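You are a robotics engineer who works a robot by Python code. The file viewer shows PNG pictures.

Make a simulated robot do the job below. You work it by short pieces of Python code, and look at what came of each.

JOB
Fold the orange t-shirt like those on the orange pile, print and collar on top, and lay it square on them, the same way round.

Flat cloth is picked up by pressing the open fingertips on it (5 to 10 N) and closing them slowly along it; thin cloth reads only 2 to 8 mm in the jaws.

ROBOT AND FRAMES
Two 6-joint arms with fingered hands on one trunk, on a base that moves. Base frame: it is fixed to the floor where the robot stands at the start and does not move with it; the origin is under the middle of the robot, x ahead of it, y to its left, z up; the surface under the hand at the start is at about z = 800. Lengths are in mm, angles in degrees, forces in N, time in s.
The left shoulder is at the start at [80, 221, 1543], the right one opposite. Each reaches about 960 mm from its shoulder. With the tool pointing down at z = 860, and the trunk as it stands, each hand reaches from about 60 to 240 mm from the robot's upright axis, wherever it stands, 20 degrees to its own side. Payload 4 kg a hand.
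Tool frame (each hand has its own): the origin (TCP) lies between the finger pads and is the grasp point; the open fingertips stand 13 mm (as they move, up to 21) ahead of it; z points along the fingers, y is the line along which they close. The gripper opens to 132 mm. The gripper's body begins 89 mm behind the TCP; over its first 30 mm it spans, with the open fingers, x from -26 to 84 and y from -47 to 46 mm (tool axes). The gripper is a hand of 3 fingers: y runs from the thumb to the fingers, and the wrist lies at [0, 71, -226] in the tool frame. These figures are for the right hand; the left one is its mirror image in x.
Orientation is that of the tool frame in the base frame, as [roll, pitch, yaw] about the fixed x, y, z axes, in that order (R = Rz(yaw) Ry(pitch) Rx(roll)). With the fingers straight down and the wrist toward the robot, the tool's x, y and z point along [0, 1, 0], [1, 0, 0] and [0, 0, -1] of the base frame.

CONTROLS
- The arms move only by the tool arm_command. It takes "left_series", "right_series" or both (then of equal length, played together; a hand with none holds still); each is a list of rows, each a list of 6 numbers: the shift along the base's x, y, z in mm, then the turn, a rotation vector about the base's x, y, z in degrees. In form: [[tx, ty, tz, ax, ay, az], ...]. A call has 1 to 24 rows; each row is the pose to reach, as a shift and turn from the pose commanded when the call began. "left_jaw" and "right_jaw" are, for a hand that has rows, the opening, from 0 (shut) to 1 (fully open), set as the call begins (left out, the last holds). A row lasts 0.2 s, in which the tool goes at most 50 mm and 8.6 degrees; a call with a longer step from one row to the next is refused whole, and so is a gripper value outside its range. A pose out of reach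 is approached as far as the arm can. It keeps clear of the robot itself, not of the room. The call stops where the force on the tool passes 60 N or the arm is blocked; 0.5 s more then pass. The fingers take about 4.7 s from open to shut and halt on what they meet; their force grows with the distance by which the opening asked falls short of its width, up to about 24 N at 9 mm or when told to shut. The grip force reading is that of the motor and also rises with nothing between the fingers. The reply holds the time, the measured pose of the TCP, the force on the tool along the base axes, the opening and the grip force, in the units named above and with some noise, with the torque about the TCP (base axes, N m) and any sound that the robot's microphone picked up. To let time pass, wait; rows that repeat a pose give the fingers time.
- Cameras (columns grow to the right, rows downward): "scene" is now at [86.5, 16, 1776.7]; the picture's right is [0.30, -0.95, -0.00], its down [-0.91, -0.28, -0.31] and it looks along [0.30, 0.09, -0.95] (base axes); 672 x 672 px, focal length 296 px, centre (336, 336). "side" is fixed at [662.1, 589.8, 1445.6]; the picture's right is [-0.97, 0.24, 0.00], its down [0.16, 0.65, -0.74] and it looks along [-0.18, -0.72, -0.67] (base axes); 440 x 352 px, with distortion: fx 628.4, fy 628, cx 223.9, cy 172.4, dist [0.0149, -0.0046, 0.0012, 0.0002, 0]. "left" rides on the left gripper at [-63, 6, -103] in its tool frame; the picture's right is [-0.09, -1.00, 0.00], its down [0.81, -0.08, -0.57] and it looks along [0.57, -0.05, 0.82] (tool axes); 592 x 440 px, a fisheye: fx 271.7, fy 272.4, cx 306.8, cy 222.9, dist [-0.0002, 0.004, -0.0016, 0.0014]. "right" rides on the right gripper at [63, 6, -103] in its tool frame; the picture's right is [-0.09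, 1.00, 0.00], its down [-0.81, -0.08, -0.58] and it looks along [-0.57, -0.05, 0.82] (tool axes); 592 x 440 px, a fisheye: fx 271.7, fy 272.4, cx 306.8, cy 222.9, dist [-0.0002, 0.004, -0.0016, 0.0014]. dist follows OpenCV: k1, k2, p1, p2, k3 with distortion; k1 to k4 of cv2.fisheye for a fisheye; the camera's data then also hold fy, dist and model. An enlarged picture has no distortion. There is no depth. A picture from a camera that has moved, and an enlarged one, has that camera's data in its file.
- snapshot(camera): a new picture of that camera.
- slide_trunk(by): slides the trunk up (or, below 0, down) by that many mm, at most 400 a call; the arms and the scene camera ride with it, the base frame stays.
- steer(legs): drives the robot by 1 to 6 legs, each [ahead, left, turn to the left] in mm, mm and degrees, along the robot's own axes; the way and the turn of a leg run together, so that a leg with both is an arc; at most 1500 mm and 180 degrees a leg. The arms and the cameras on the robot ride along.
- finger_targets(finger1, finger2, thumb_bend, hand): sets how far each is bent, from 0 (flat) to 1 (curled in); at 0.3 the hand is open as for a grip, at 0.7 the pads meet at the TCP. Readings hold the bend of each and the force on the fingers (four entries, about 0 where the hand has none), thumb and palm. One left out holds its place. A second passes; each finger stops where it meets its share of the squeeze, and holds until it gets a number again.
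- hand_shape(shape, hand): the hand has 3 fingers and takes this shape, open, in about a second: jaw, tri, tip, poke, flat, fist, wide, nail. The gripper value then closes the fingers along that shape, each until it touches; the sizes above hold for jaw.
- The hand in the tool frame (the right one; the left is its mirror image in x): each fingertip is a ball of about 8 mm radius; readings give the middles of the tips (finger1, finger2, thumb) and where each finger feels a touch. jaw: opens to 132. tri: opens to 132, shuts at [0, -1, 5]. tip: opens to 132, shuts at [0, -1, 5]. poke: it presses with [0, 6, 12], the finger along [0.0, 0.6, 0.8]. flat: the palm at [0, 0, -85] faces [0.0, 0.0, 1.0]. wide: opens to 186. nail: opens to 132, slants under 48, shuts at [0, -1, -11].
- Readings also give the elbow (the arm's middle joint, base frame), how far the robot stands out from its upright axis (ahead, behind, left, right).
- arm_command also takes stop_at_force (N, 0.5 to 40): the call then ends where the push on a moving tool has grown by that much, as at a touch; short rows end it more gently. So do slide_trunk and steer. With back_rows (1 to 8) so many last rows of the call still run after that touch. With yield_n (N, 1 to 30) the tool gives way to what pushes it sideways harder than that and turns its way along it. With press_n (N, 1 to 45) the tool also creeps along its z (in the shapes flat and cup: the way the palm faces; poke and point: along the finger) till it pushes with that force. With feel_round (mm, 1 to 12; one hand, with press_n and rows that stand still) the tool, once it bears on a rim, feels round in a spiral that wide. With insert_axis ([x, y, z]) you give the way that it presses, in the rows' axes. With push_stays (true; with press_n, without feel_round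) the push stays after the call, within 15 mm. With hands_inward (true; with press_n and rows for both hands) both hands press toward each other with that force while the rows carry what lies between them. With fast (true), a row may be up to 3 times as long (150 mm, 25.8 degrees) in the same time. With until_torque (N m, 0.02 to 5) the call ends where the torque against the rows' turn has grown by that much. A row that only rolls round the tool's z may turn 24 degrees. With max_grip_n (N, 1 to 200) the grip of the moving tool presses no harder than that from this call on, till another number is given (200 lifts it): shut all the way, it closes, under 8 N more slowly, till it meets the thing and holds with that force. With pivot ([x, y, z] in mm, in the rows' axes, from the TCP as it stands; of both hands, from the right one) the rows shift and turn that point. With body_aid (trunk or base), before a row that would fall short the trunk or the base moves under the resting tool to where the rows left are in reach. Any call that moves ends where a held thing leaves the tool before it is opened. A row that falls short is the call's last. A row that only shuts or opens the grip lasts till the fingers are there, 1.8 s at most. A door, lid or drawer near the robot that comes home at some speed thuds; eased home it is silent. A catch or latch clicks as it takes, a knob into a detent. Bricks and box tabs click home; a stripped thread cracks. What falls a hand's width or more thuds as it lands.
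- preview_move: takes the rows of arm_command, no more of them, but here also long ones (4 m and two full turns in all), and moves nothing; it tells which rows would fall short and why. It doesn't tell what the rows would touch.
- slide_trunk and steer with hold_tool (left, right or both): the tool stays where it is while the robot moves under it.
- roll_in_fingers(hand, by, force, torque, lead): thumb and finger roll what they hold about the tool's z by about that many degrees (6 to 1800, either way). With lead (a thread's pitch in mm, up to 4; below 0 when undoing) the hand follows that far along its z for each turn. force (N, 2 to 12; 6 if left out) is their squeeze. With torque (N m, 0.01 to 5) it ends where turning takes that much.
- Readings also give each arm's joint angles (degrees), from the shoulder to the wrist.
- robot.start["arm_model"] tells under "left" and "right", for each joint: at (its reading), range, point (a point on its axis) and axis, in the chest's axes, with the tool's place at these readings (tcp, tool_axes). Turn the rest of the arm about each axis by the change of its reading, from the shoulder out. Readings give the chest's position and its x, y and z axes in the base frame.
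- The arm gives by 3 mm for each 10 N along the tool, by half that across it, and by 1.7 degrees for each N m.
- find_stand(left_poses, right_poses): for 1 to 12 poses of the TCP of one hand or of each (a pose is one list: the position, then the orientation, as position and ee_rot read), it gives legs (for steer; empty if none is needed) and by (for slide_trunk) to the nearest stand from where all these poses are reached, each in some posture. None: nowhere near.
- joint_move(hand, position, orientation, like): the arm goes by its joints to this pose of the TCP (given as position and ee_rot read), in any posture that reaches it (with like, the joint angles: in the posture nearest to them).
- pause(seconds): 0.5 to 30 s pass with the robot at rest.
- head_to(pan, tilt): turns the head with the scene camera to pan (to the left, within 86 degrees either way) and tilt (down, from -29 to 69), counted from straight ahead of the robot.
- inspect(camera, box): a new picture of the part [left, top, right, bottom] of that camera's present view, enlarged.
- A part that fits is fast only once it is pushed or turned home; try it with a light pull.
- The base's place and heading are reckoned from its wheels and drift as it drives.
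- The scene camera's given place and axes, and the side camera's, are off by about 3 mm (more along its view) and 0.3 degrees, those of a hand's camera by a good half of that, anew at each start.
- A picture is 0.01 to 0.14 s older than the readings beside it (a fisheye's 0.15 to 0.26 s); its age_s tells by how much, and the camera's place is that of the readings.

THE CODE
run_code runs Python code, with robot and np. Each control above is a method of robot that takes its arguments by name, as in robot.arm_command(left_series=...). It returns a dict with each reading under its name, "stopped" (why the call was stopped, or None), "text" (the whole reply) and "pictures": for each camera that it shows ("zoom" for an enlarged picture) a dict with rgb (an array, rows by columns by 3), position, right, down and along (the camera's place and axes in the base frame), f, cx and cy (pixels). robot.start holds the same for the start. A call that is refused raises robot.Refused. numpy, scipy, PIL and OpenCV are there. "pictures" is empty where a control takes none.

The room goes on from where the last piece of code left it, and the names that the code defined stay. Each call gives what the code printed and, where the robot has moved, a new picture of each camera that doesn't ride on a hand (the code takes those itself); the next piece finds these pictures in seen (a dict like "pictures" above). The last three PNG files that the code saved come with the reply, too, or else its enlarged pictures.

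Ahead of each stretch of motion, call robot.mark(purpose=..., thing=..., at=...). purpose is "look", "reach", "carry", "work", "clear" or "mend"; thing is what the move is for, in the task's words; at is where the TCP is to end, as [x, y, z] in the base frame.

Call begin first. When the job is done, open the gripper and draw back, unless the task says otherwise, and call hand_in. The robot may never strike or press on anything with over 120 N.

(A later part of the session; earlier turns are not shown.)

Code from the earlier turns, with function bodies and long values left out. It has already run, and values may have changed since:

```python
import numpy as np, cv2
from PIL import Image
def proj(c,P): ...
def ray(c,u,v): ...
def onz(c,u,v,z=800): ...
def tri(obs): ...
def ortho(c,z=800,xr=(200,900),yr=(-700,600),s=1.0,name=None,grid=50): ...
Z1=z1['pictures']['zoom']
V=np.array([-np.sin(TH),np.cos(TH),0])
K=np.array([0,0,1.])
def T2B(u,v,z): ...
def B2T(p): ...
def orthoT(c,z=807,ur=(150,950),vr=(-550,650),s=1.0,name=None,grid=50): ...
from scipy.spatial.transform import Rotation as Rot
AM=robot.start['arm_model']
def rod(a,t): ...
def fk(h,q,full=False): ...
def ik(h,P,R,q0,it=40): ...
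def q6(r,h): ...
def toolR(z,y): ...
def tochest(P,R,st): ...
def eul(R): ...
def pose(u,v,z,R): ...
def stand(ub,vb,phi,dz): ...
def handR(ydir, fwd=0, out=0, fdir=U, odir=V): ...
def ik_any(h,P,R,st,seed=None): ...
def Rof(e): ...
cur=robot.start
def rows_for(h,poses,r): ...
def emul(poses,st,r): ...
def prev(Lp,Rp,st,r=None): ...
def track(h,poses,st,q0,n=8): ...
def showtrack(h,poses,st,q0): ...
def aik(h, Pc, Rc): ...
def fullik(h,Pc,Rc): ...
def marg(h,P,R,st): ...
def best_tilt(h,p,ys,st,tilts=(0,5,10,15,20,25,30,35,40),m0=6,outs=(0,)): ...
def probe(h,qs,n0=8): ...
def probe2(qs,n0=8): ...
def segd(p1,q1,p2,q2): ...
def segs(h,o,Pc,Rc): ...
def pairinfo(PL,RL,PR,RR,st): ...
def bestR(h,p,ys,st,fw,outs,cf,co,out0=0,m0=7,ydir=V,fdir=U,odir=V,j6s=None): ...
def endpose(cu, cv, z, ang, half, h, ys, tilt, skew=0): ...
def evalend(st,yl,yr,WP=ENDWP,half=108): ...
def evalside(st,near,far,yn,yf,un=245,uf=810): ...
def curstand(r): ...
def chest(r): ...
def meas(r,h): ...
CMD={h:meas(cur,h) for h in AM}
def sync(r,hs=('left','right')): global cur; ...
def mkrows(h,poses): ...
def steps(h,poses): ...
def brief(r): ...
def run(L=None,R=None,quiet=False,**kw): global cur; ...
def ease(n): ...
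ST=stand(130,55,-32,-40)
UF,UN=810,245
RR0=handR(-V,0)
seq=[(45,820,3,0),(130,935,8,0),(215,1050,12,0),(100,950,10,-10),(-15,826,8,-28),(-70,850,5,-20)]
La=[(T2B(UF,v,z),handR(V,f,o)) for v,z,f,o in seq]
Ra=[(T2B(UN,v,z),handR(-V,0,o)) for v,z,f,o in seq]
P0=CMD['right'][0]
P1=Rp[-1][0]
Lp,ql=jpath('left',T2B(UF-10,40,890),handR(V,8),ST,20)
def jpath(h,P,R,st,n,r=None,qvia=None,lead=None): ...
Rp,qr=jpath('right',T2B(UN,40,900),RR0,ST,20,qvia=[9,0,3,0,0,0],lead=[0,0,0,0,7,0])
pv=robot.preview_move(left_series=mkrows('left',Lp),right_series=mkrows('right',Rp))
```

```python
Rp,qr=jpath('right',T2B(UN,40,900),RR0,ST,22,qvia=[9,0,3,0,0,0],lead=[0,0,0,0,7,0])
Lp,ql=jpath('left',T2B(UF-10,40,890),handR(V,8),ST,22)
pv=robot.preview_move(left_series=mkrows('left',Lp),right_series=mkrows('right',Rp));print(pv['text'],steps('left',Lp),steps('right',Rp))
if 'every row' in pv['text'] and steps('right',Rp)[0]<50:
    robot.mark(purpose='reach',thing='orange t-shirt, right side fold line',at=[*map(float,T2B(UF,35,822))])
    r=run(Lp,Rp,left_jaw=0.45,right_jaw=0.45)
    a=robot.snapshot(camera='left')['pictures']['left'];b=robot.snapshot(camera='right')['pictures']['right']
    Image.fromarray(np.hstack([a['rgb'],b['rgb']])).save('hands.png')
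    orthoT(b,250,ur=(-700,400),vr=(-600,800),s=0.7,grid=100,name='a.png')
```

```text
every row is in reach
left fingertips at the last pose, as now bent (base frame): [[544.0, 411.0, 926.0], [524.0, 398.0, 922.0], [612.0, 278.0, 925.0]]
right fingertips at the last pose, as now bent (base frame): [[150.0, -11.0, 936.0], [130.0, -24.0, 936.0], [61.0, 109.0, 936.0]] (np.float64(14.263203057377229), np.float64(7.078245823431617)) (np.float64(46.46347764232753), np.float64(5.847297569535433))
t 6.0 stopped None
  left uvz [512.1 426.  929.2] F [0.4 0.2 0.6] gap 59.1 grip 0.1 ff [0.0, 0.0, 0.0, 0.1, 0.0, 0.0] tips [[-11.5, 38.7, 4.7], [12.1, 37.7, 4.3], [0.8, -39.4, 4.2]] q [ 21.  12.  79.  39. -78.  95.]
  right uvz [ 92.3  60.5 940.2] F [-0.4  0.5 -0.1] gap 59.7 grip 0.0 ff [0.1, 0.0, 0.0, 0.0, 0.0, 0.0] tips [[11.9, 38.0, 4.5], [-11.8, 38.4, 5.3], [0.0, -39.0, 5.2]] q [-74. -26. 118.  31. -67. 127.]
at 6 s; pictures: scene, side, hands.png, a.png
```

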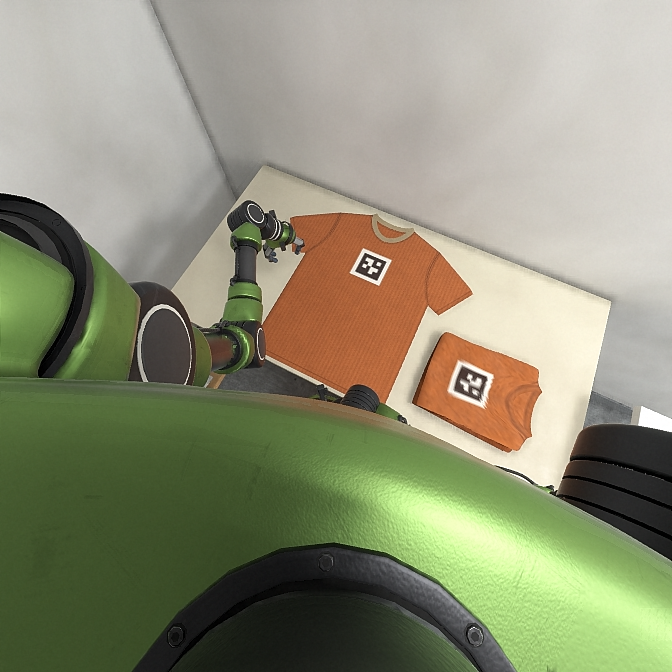

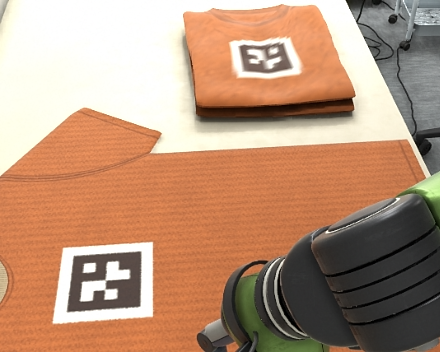

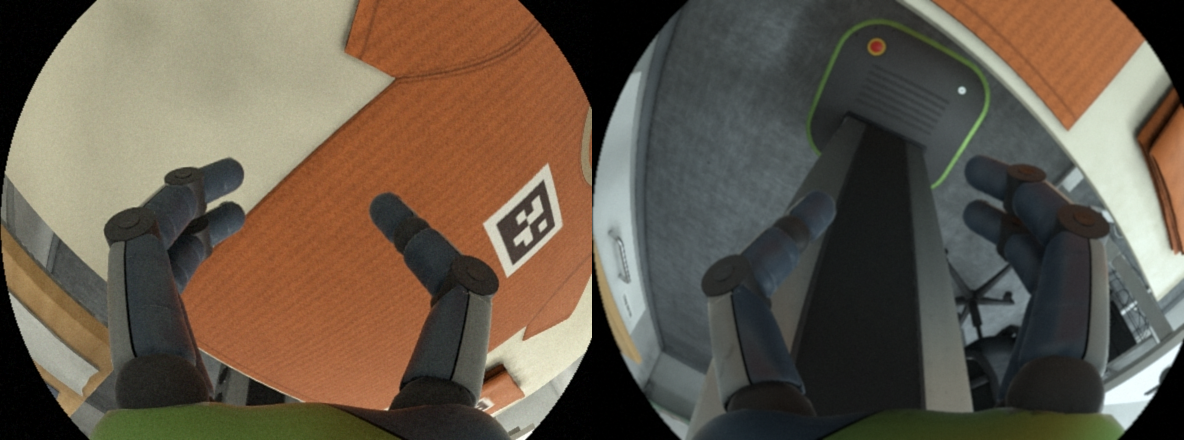

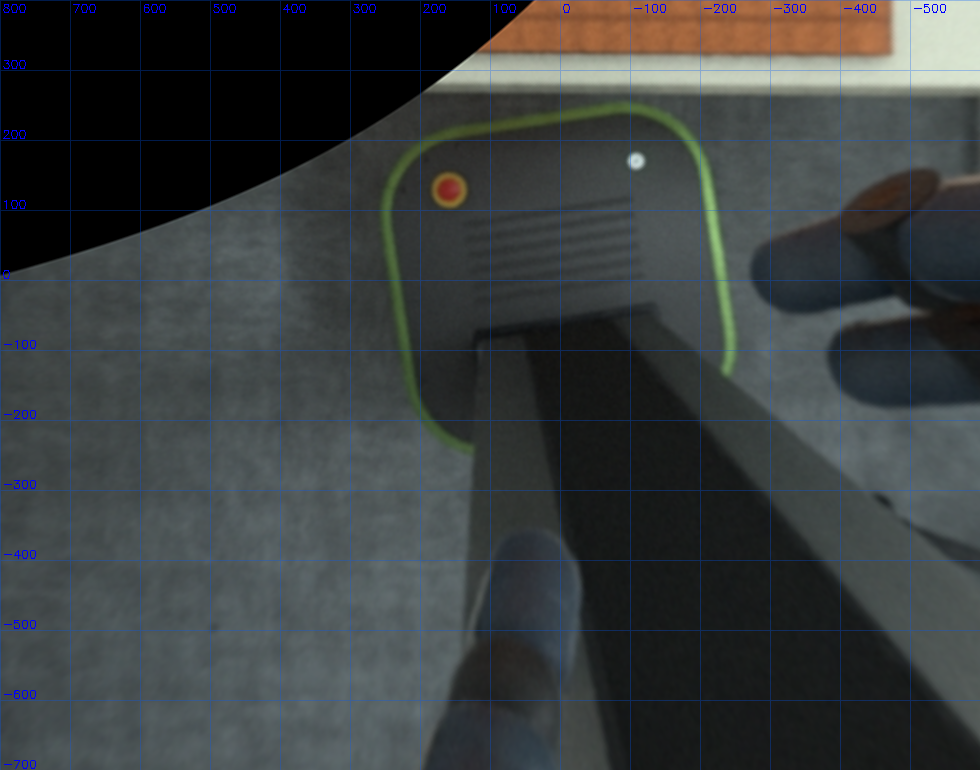

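```python
ST=stand(120,55,-32,-45)
for v,z,f,o in seq+[(230,820,3,0),(-10,1050,5,0),(215,826,8,15)]:
    pi=pairinfo(T2B(UF,v,z),handR(V,f,o),T2B(UN,v,z),handR(-V,0,o),ST);print(pi and (pi[0]['q'].round(0),pi[1]['q'].round(0),round(pi[2]),round(pi[3])))
ZP=robot.inspect(camera='scene',box=[400,310,560,470])['pictures']['zoom']
orthoT(ZP,834,ur=(200,620),vr=(-550,-80),s=2.0,name='b.png',grid=20)
def arcleg(st,r):
    x,y,hd=r['robot x, y, heading'];D=np.array([st[0]-x,st[1]-y,0]);th=st[2]-hd
    d=rod(K,np.radians(-hd-th/2))@D/np.sinc(th/360)
    return [float(d[0]),float(d[1]),float(th)]
leg=arcleg(ST,cur);print(leg)
r=robot.steer(legs=[leg]);sync(r);print(r['robot x, y, heading'],ST,r['stopped'])
if not r['stopped']:
    r=robot.slide_trunk(by=float(1542.5-45-r['chest position'][2]));sync(r);brief(r);print(curstand(r))
a=robot.snapshot(camera='left')['pictures']['left'];b=robot.snapshot(camera='right')['pictures']['right']
Image.fromarray(np.hstack([a['rgb'],b['rgb']])).save('hands.png')
```

```text
(array([ 22.,  22.,  53.,  42., -71.,  86.]), array([-73., -22., 103.,  35., -58., 118.]), 204, 176)
(array([ 32.,  14.,  84.,  40., -91.,  90.]), array([-85., -14., 116.,  24., -70., 142.]), 92, 161)
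(array([  43.,   16.,  100.,   44., -108.,   93.]), array([-93.,   2., 120.,  18., -86., 156.]), 30, 40)
(array([ 24.,  14.,  88.,  29., -89.,  97.]), array([-76., -22., 122.,  37., -66., 129.]), 98, 150)
(array([  3.,  30.,  42.,   9., -62., 111.]), array([-29., -27.,  96.,  68., -85.,  70.]), 288, 174)
(array([  2.,  33.,  42.,  17., -63., 111.]), array([-19., -29., 106.,  58., -94.,  73.]), 292, 176)
(array([ 44.,  23.,  52.,  40., -84.,  70.]), array([-94.,   0.,  83.,  23., -49., 143.]), 153, 176)
(array([ 16.,  22.,  92.,  37., -96., 114.]), array([-60., -24., 144.,  35., -96., 130.]), 143, 138)
(array([ 49.,  23.,  48.,  55., -87.,  60.]), array([-97.,   6.,  79.,  11., -63., 152.]), 135, 174)
[109.77673112094656, 78.74534565113267, -40.8]
[128.5, 32.9, -41.2] (np.float64(127.06425513879744), np.float64(35.77254626138023), np.float64(-40.9), -45) None
t 9.5 stopped None
  left uvz [787.2  39.5 884.2] F [-0.2 -0.1  0.2] gap 59.1 grip 0.0 ff [0.0, 0.0, 0.0, 0.0, 0.0, 0.0] tips [[-11.5, 38.7, 4.7], [12.1, 37.7, 4.3], [0.8, -39.4, 4.2]] q [ 21.  12.  80.  39. -78.  95.]
  right uvz [230.2  39.8 895.7] F [-0.4  0.4  0.7] gap 59.7 grip 0.0 ff [0.1, 0.0, 0.0, 0.0, 0.1, 0.0] tips [[11.9, 38.0, 4.5], [-11.8, 38.4, 5.3], [0.0, -39.0, 5.2]] q [-75. -26. 118.  31. -67. 127.]
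(128.5, 32.9, -41.2, -45.200000000000045)
at 10 s; pictures: scene, side, b.png, hands.png
```

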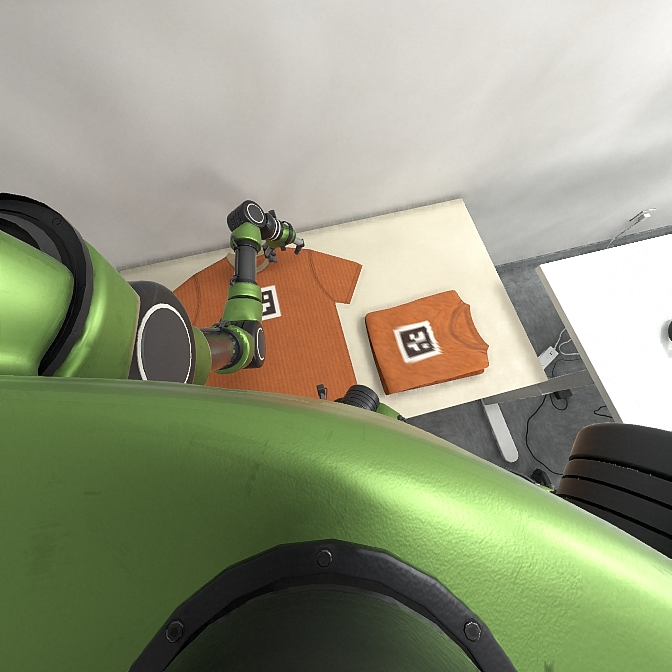

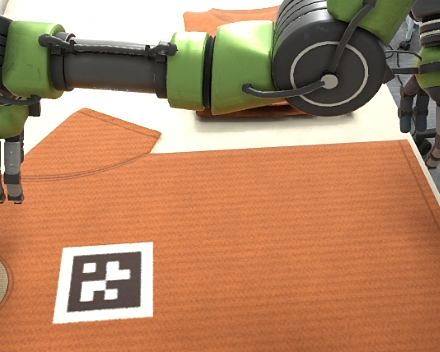

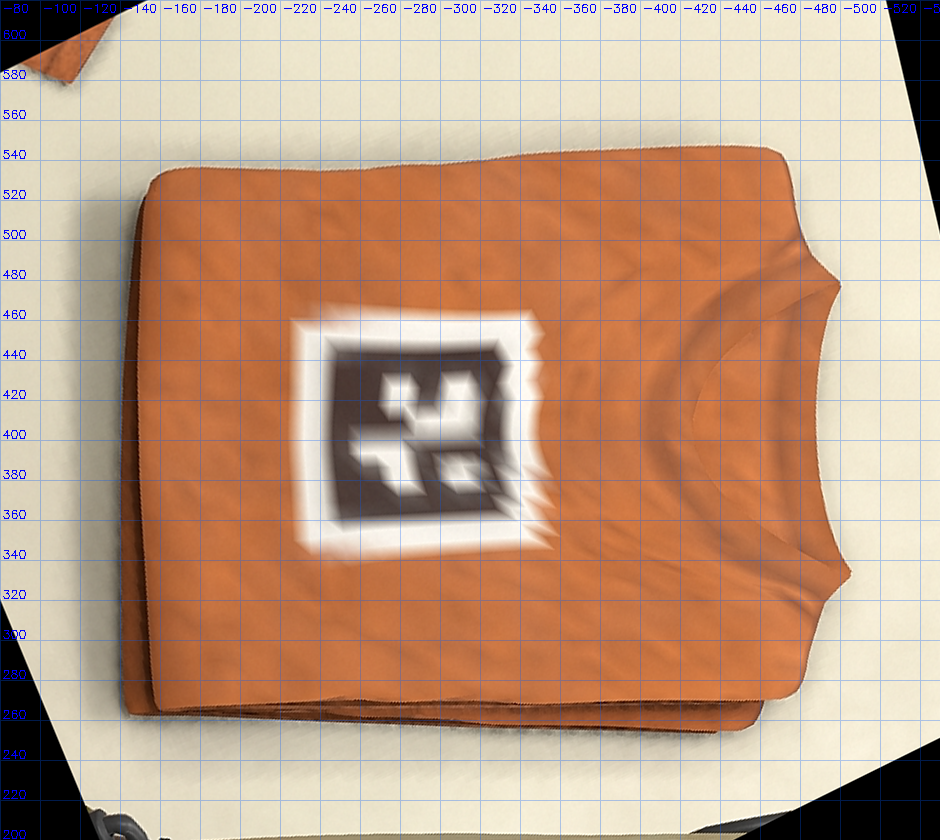

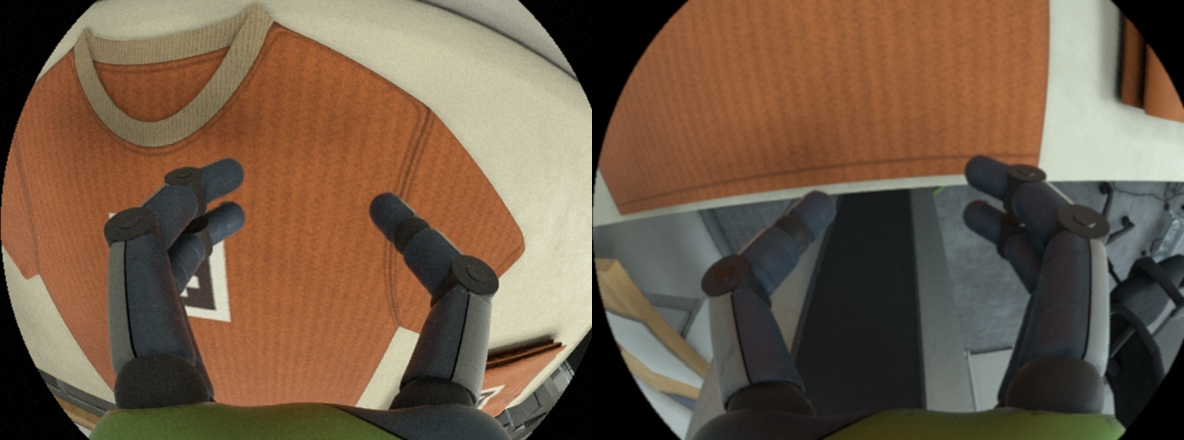

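```python
def scn(box=[100,180,500,580]): return robot.inspect(camera='scene',box=box)['pictures']['zoom']
zz=scn([150,160,510,520])
orthoT(zz,807,name='a.png',s=1.1)
i1=orthoT(a,807,ur=(560,960),vr=(-250,330),s=2,grid=20);i2=orthoT(b,807,ur=(150,400),vr=(-250,330),s=2,grid=20)
Image.fromarray(i1).save('b.png');Image.fromarray(i2).save('c.png')
print('neck R',tri([(a,276,20),(Z1,479,135)]),'sh R',tri([(a,432,108),(Z1,543,187)]))
print('hem R',tri([(b,1038-592,166),(Z1,391,602)]))
```

```text
neck R (array([890.03026895, -63.05165662, 797.55050549]), [np.float64(7.093070668639879), np.float64(7.0930706686398)]) sh R (array([ 821.42146704, -167.94086916,  814.36724363]), [np.float64(4.3028752557752), np.float64(4.302875255775298)])
hem R (array([ 187.00764319, -105.0041933 ,  801.27426714]), [np.float64(1.8714703861077493), np.float64(1.8714703861077797)])
at 10 s; pictures: a.png, b.png, c.png
```

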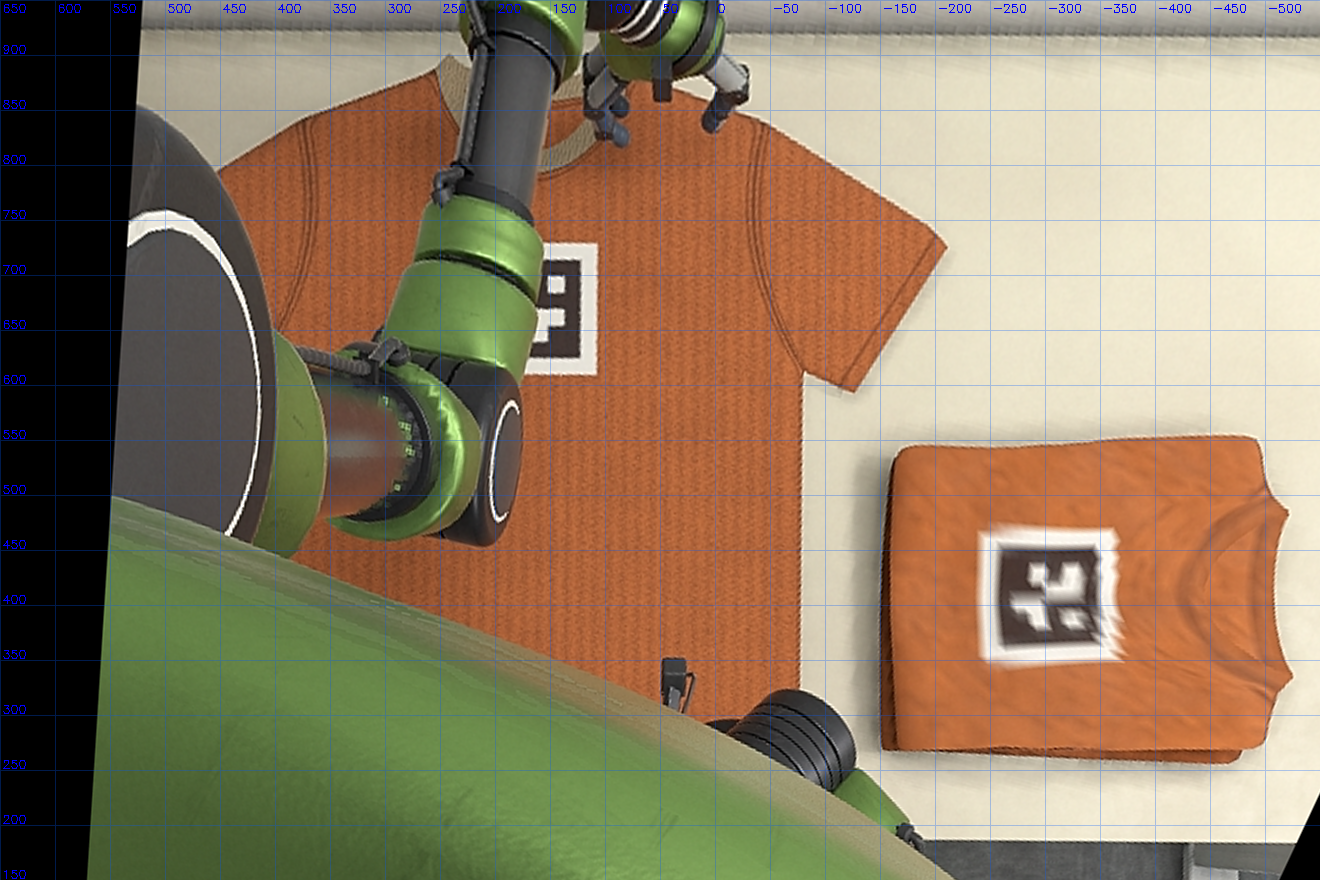

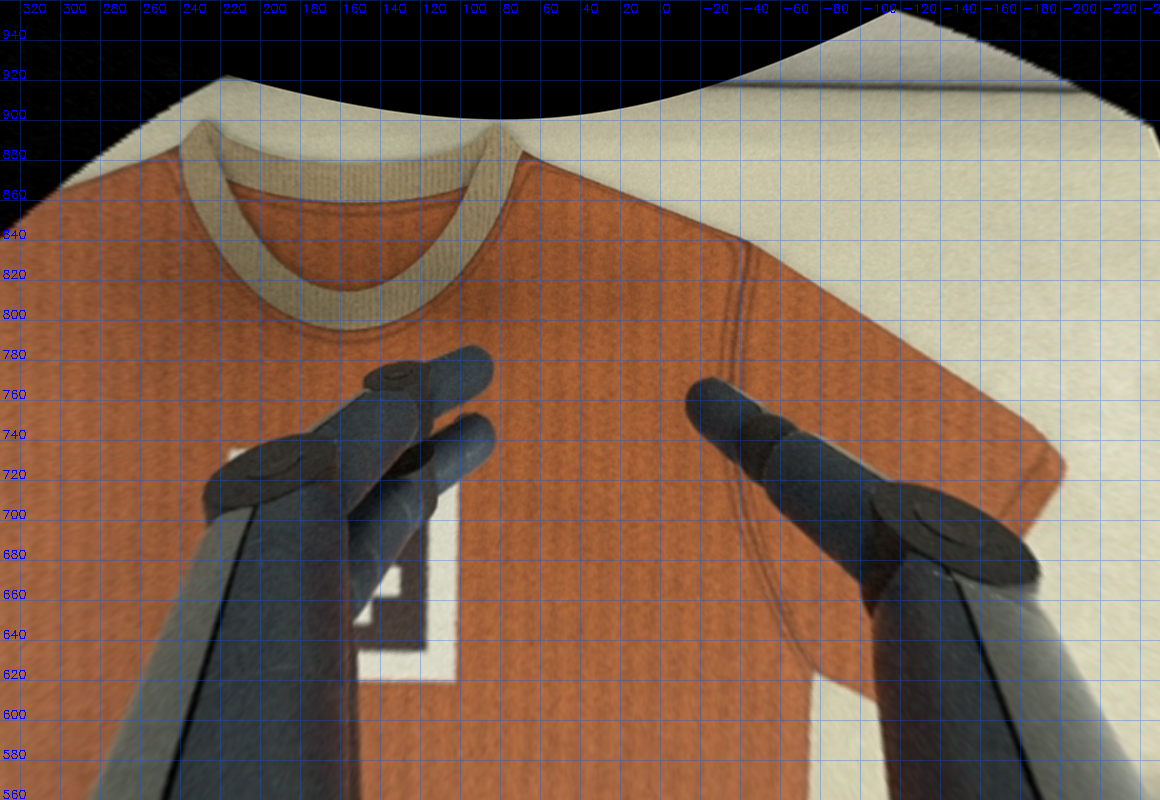

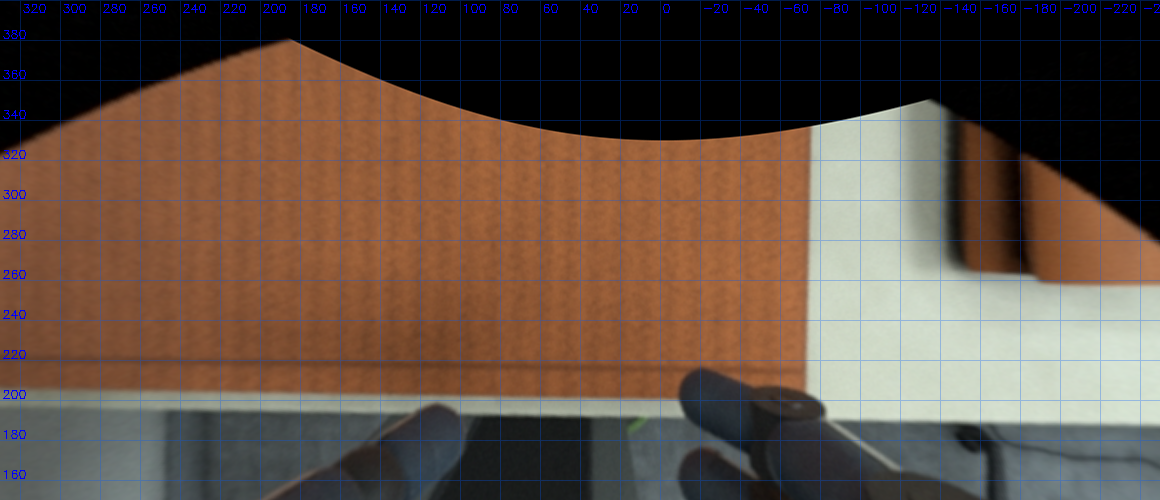

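```python
def line(h,P,R,n,e=True,start=None):
    P0,R0=start or CMD[h];rv=Rot.from_matrix(R@R0.T).as_rotvec()
    ts=ease(n) if e else np.linspace(0,1,n+1)[1:]
    return [(P0+(P-P0)*t,Rot.from_rotvec(rv*t).as_matrix()@R0) for t in ts]
def hold(h,n): return [CMD[h]]*n
def hands(name='hands.png'):
    global a,b
    a=robot.snapshot(camera='left')['pictures']['left'];b=robot.snapshot(camera='right')['pictures']['right']
    Image.fromarray(np.hstack([a['rgb'],b['rgb']])).save(name)
UF,UN=812,246
robot.mark(purpose='reach',thing='orange t-shirt, right side fold line',at=[*map(float,T2B(UF,23,815))])
r=run(line('left',T2B(UF,23,826),handR(V,2),5),line('right',T2B(UN,30,826),handR(-V,0),5))
r=run(hold('left',8),hold('right',8),press_n=7)
print(r['text'][:600])
hands()
```

```text
t 11.1 stopped None
  left uvz [812.2  23.2 825.6] F [ 0.  -0.1  0.4] gap 59.1 grip 0.1 ff [0.1, 0.0, 0.0, 0.0, 0.0, 0.0] tips [[-11.5, 38.7, 4.7], [12.1, 37.7, 4.3], [0.8, -39.4, 4.2]] q [ 20.  23.  54.  41. -71.  89.]
  right uvz [245.8  30.2 825.6] F [ 0.3  0.4 -0.2] gap 59.7 grip 0.2 ff [0.1, 0.1, 0.1, 0.0, 0.0, 0.0] tips [[11.9, 38.0, 4.5], [-11.8, 38.4, 5.3], [0.0, -39.0, 5.2]] q [-70. -23. 105.  36. -60. 116.]
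t 13.0 stopped None
  left uvz [812.6  22.5 815.7] F [-0.8  1.   8. ] gap 59.1 grip 0.1 ff [0.1, 0.0, 0.1, 0.0, 0.0, 0.0] tips [[-11.5, 38.7, 4.7], [12.1, 37.7, 4.3], [0.8, -39.4, 4.2]] q [ 20.  24.  50.  42. -68.  87.]
  right uvz [245.7  30.2 815.7] F [-0.3  0.7  8.8] gap 58.7 grip 0.0 ff [0.1, 0.0, 0.0, 0.0, 0.1, 0.0] tips [[11.9, 38.0, 4.5], [-11.8, 38.4, 5.3], [1.0, -37.7, 4.2]] q [-70. -23. 103.  36. -58. 114.]
time_s: 13.0
left_position: [806.3, -103.5, 815.7]
left_ee_rot: [179.9, 2.2, 171.1]
left_ft_force: [-0.6, 1.1, 8.0]
left_mean force: [-0.2, 0.51, 3.14]
left_moment: [0.16, 0.08, -0.06]
left_finger_gap: 59.1
left_grip_force: 0.1
left_shape: jaw
left_bend: [0.52, 0.52, 0.52]
left_finger forces: [0.1, 0.0, 0.1, 0.0, 0.0, 0.0]
left_fingertips: [[-11.5, 38.7, 4.7], [12.1, 37.7, 4.3], [0.8, -39.4, 4.2]]
left_joint angles: [20.1, 24.4, 0.0, 49.7, 41.9, -68.5, 87.2]
left_elbow: [511.0, 81.0, 1172.0]
right_position: [247.4, -8.2, 815.7]
right_ee_rot: [-180.0, -0.1, -9.0]
right_ft_force: [-0.2, 0.7, 8.8
at 13 s; pictures: scene, side, hands.png
```

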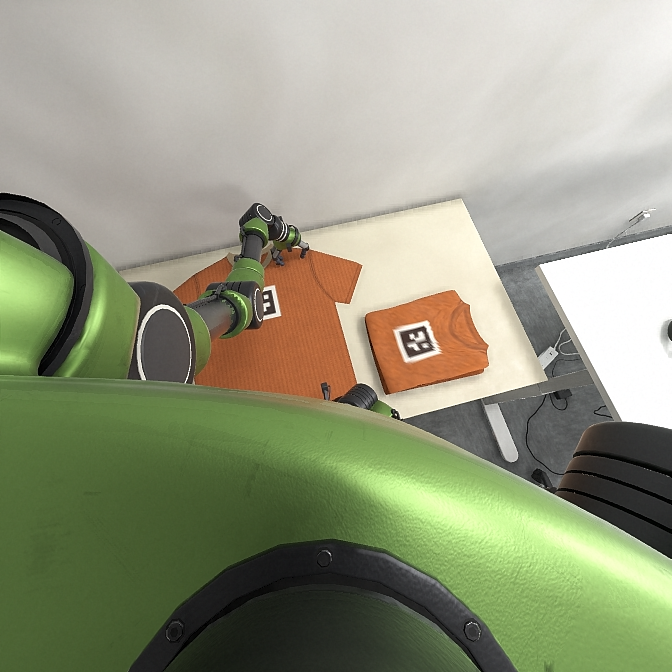

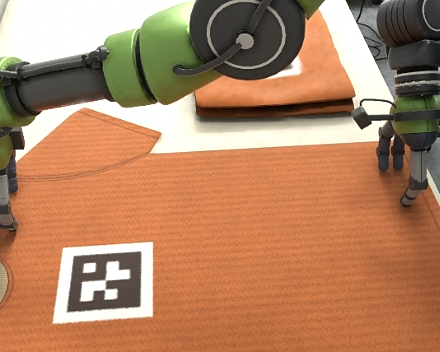

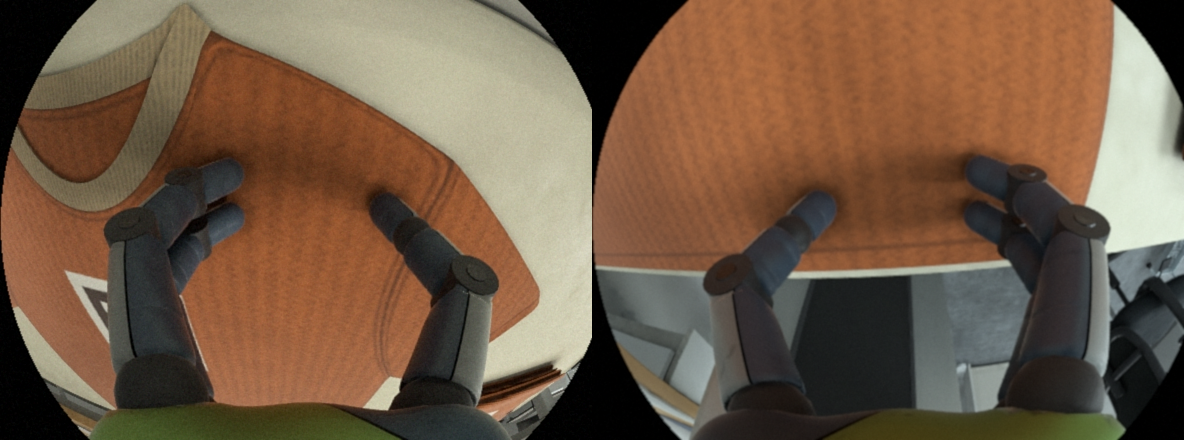

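```python
def shiftrows(h,d,n,m):
    P0,R0=CMD[h];return [(P0+d*min(1,(i+1)/n),R0) for i in range(n+m)]
robot.mark(purpose='work',thing='pinch the t-shirt on its right fold line',at=[*map(float,T2B(UF,50,815))])
r=run(shiftrows('left',26*V,11,4),shiftrows('right',26*V,11,4),press_n=7,left_jaw=0,right_jaw=0)
hands()
```

```text
t 16.7 stopped None
  left uvz [813.1  48.3 815.9] F [-0.6  0.   3.4] gap 0.0 grip 24.5 ff [0.0, 0.0, 0.0, 0.0, 0.0, 0.1] tips [[-12.3, 7.3, 5.7], [12.0, 8.4, 4.9], [0.0, -6.9, 3.8]] q [ 23.  23.  52.  42. -71.  85.]
  right uvz [246.   56.1 815.2] F [1.1 0.1 4. ] gap 0.7 grip 23.7 ff [0.1, 0.1, 0.0, 0.0, 0.0, 0.0] tips [[11.9, 6.1, 3.0], [-11.8, 6.7, 4.5], [0.7, -7.8, 2.4]] q [-75. -20. 101.  34. -56. 120.]
at 17 s; pictures: scene, side, hands.png
```

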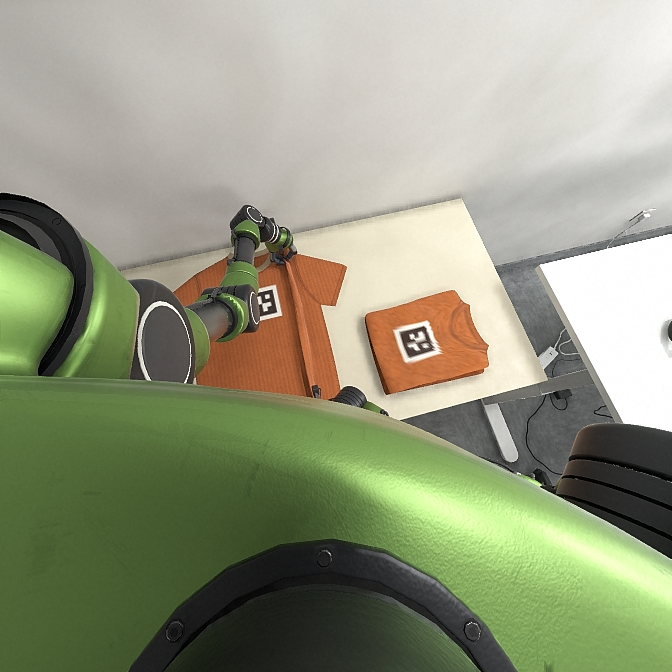

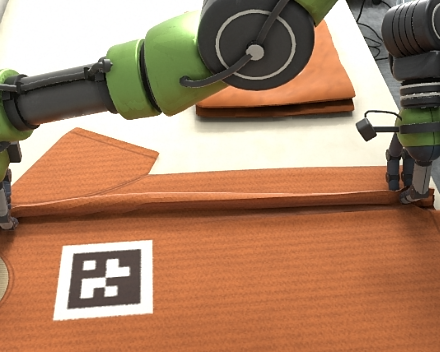

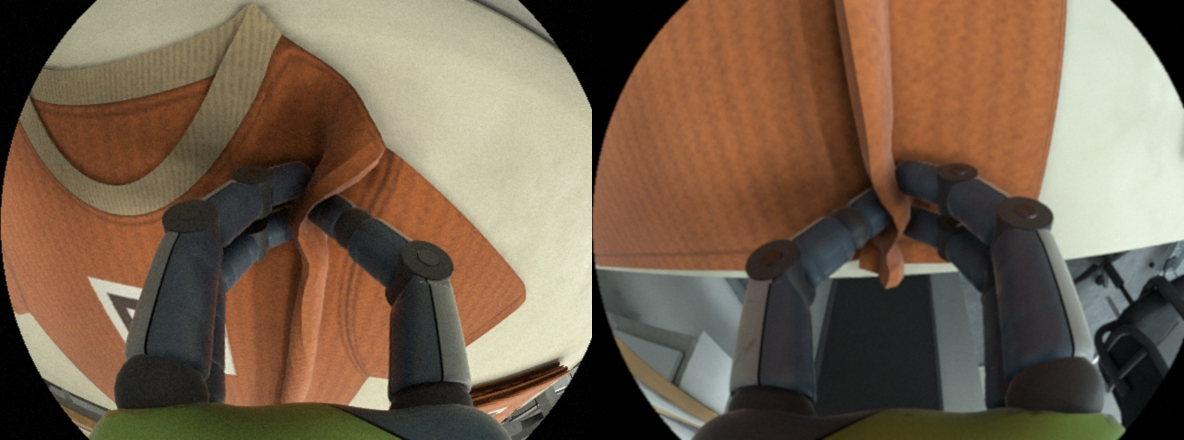

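```python
zz=scn([180,190,440,450])
orthoT(zz,802,ur=(180,950),vr=(-260,350),name='a.png',s=1.3,grid=20)
i1=orthoT(a,802,ur=(600,920),vr=(-200,260),s=2,grid=20);i2=orthoT(b,802,ur=(160,340),vr=(-200,260),s=2,grid=20)
Image.fromarray(np.vstack([i1,i2])).save('b.png')
```

```text
at 17 s; pictures: a.png, b.png
```

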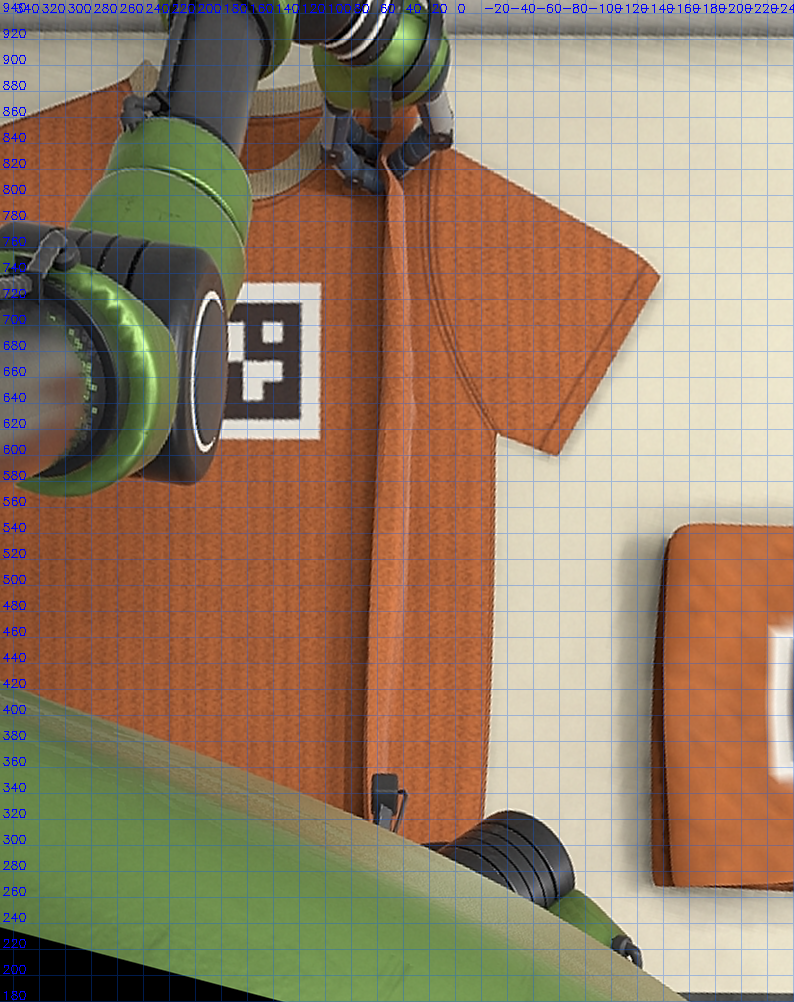

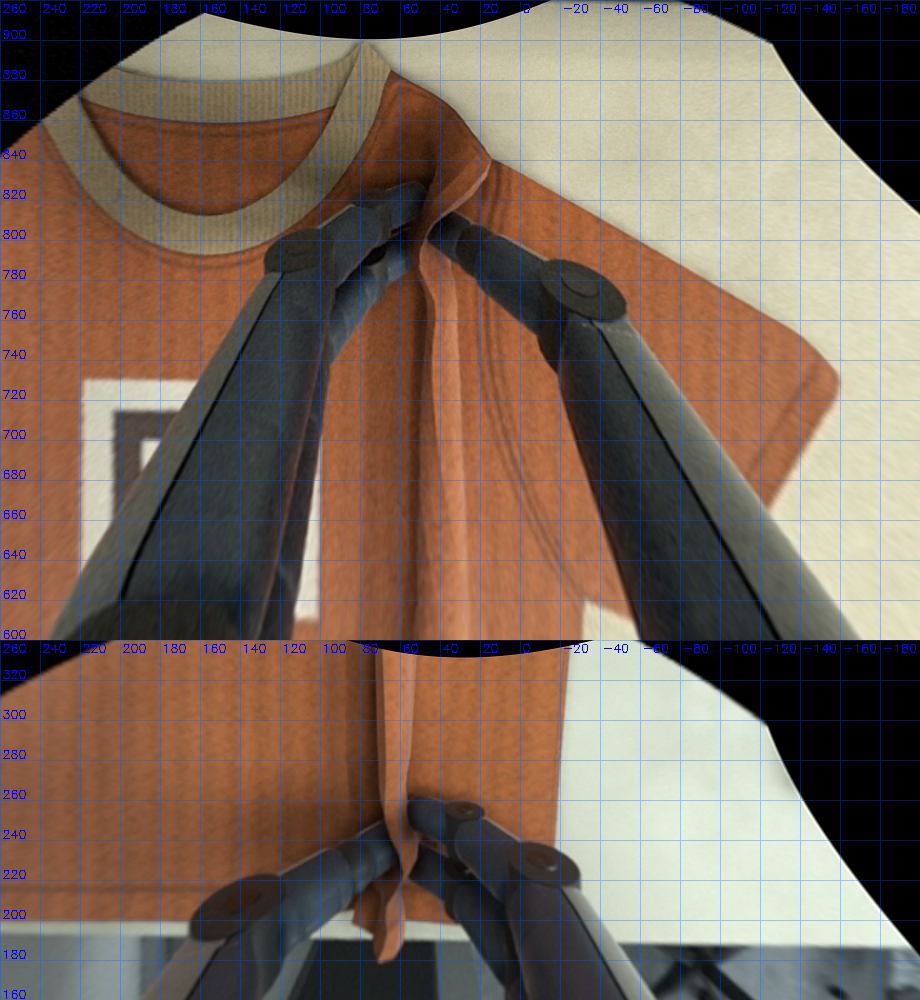

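```python
sync(cur)
robot.mark(purpose='work',thing='fold the right side and sleeve under',at=[*map(float,T2B(UF+2,203,1050))])
Lp=line('left',T2B(UF+3,203,1050),handR(V,10),12);Rp=line('right',T2B(UN-2,211,1050),handR(-V,0),12)
pv=robot.preview_move(left_series=mkrows('left',Lp),right_series=mkrows('right',Rp));print(pv['text'][:300])
if 'every row' in pv['text']:
    r=run(Lp,Rp)
    hands()
```

```text
every row is in reach
left fingertips at the last pose, as now bent (base frame): [[850.0, 80.0, 1044.0], [826.0, 84.0, 1041.0], [836.0, 68.0, 1044.0]]
right fingertips at the last pose, as now bent (base frame): [[284.0, 162.0, 1044.0], [261.0, 166.0, 1043.0], [275.0, 178.0, 1045.0]]
t 20.0 stopped None
  left uvz [ 814.2  203.9 1047.4] F [-1.4  0.3 -0.4] gap 0.0 grip 23.3 ff [0.0, 0.0, 0.0, 0.0, 0.0, 0.0] tips [[-12.3, 7.3, 5.7], [12.0, 8.4, 4.9], [0.0, -6.9, 3.8]] q [  41.   18.   99.   44. -108.   95.]
  right uvz [ 244.3  210.5 1048.2] F [ 1.4  0.2 -0.8] gap 0.7 grip 23.9 ff [0.0, 0.0, 0.0, 0.0, 0.1, 0.0] tips [[11.9, 6.1, 3.0], [-11.8, 6.7, 4.5], [0.7, -7.8, 2.4]] q [-94.   1. 121.  18. -86. 156.]
at 21 s; pictures: scene, side, hands.png
```

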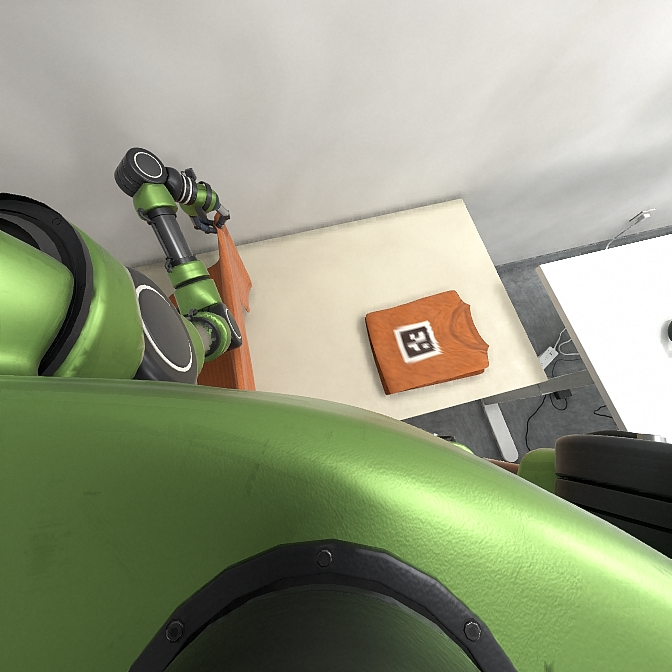

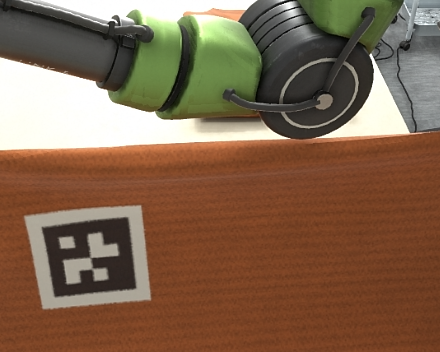

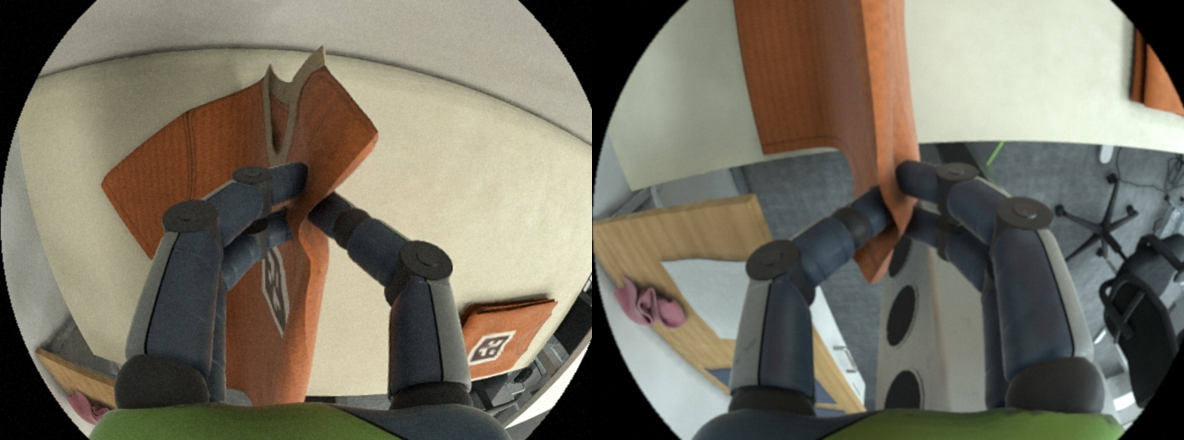

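```python
zz=scn([170,200,330,400])
Image.fromarray(zz['rgb']).save('a.png')
orthoT(a,802,ur=(400,940),vr=(0,600),s=1.5,grid=20,name='b.png')
print(zz['position'],B2T(zz['position']))
```

```text
[ 202.    -4.8 1732. ] [ 200.31050274   26.50929068 1732.        ]
at 24 s; pictures: a.png, b.png
```

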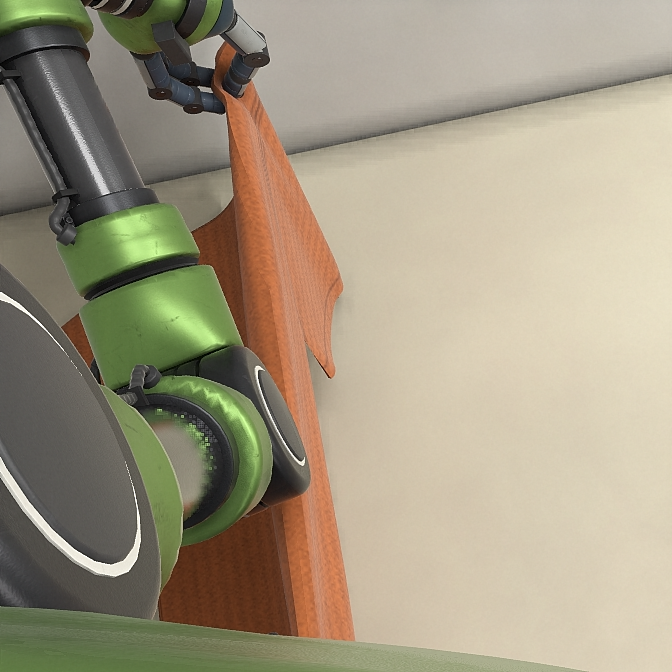

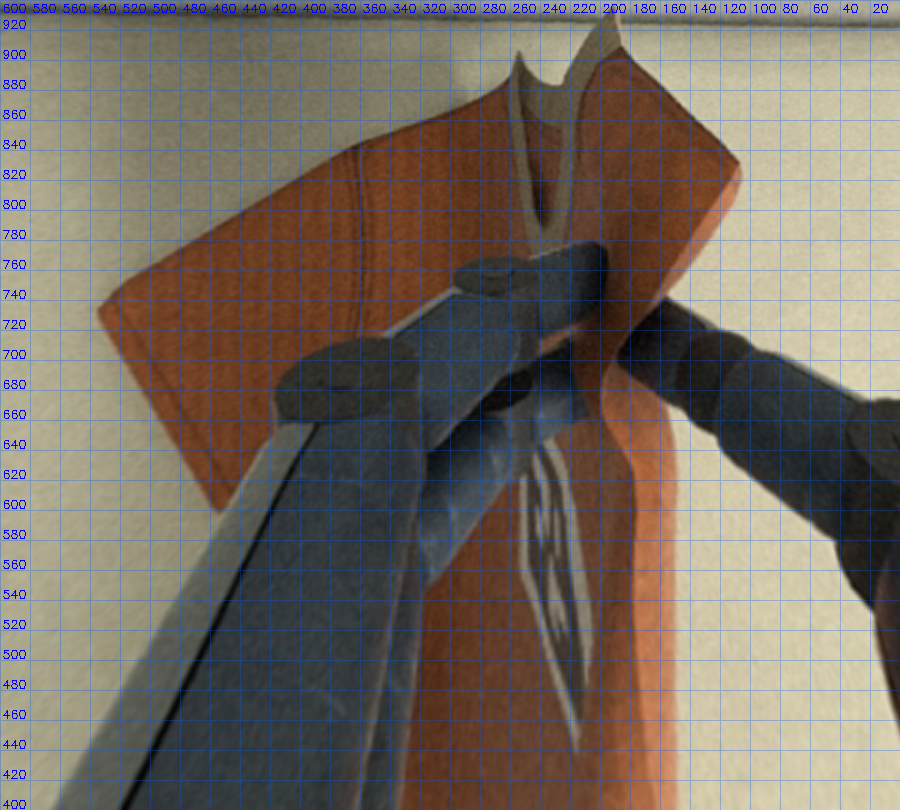

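```python
from scipy.interpolate import PchipInterpolator
def curve(keys,n,e=True):
    keys=np.array(keys,float);d=np.r_[0,np.cumsum(np.linalg.norm(np.diff(keys[:,:3],axis=0),axis=1)+1e-6)]
    f=PchipInterpolator(d/d[-1],keys);return f(ease(n) if e else np.linspace(0,1,n+1)[1:])
# u, v, z, lean forward, lean outward
kl=[(815,203,1050,10,0),(815,158,1020,8,0),(815,80,932,6,-10),(815,0,840,6,-25),(815,-34,823,6,-28)]
kr=[(244,k[1]+8,k[2],0,k[4]) for k in kl]
Lp=[(T2B(*k[:3]),handR(V,k[3],k[4])) for k in curve(kl,20)];Rp=[(T2B(*k[:3]),handR(-V,k[3],k[4])) for k in curve(kr,20)]
pv=robot.preview_move(left_series=mkrows('left',Lp),right_series=mkrows('right',Rp));print(pv['text'][:400])
if 'every row' in pv['text']:
    robot.mark(purpose='work',thing='fold the right side and sleeve under',at=[*map(float,Lp[-1][0])])
    r=run(Lp,Rp)
    hands()
    zz=scn([180,190,440,450])
    orthoT(zz,802,ur=(180,950),vr=(-260,500),name='a.png',s=1.3,grid=20)
```

```text
every row is in reach
left fingertips at the last pose, as now bent (base frame): [[813.0, -153.0, 820.0], [789.0, -148.0, 819.0], [799.0, -164.0, 814.0]]
right fingertips at the last pose, as now bent (base frame): [[248.0, -69.0, 815.0], [224.0, -65.0, 814.0], [238.0, -56.0, 822.0]]
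t 31.0 stopped None
  left uvz [814.1 -33.7 820.6] F [-0.9  0.2  0.5] gap 0.0 grip 24.1 ff [0.1, 0.0, 0.0, 0.0, 0.0, 0.1] tips [[-12.3, 7.3, 5.7], [12.0, 8.4, 4.9], [-0.4, -6.7, 3.7]] q [  2.  37.  30.  10. -58. 112.]
  right uvz [243.1 -26.6 821.9] F [ 0.9  1.7 -1.3] gap 0.7 grip 24.1 ff [0.0, 0.0, 0.0, 0.0, 0.0, 0.0] tips [[11.9, 6.1, 3.0], [-12.3, 6.3, 3.4], [0.7, -7.8, 2.4]] q [-26. -27.  96.  67. -88.  68.]
at 31 s; pictures: scene, side, hands.png, a.png
```

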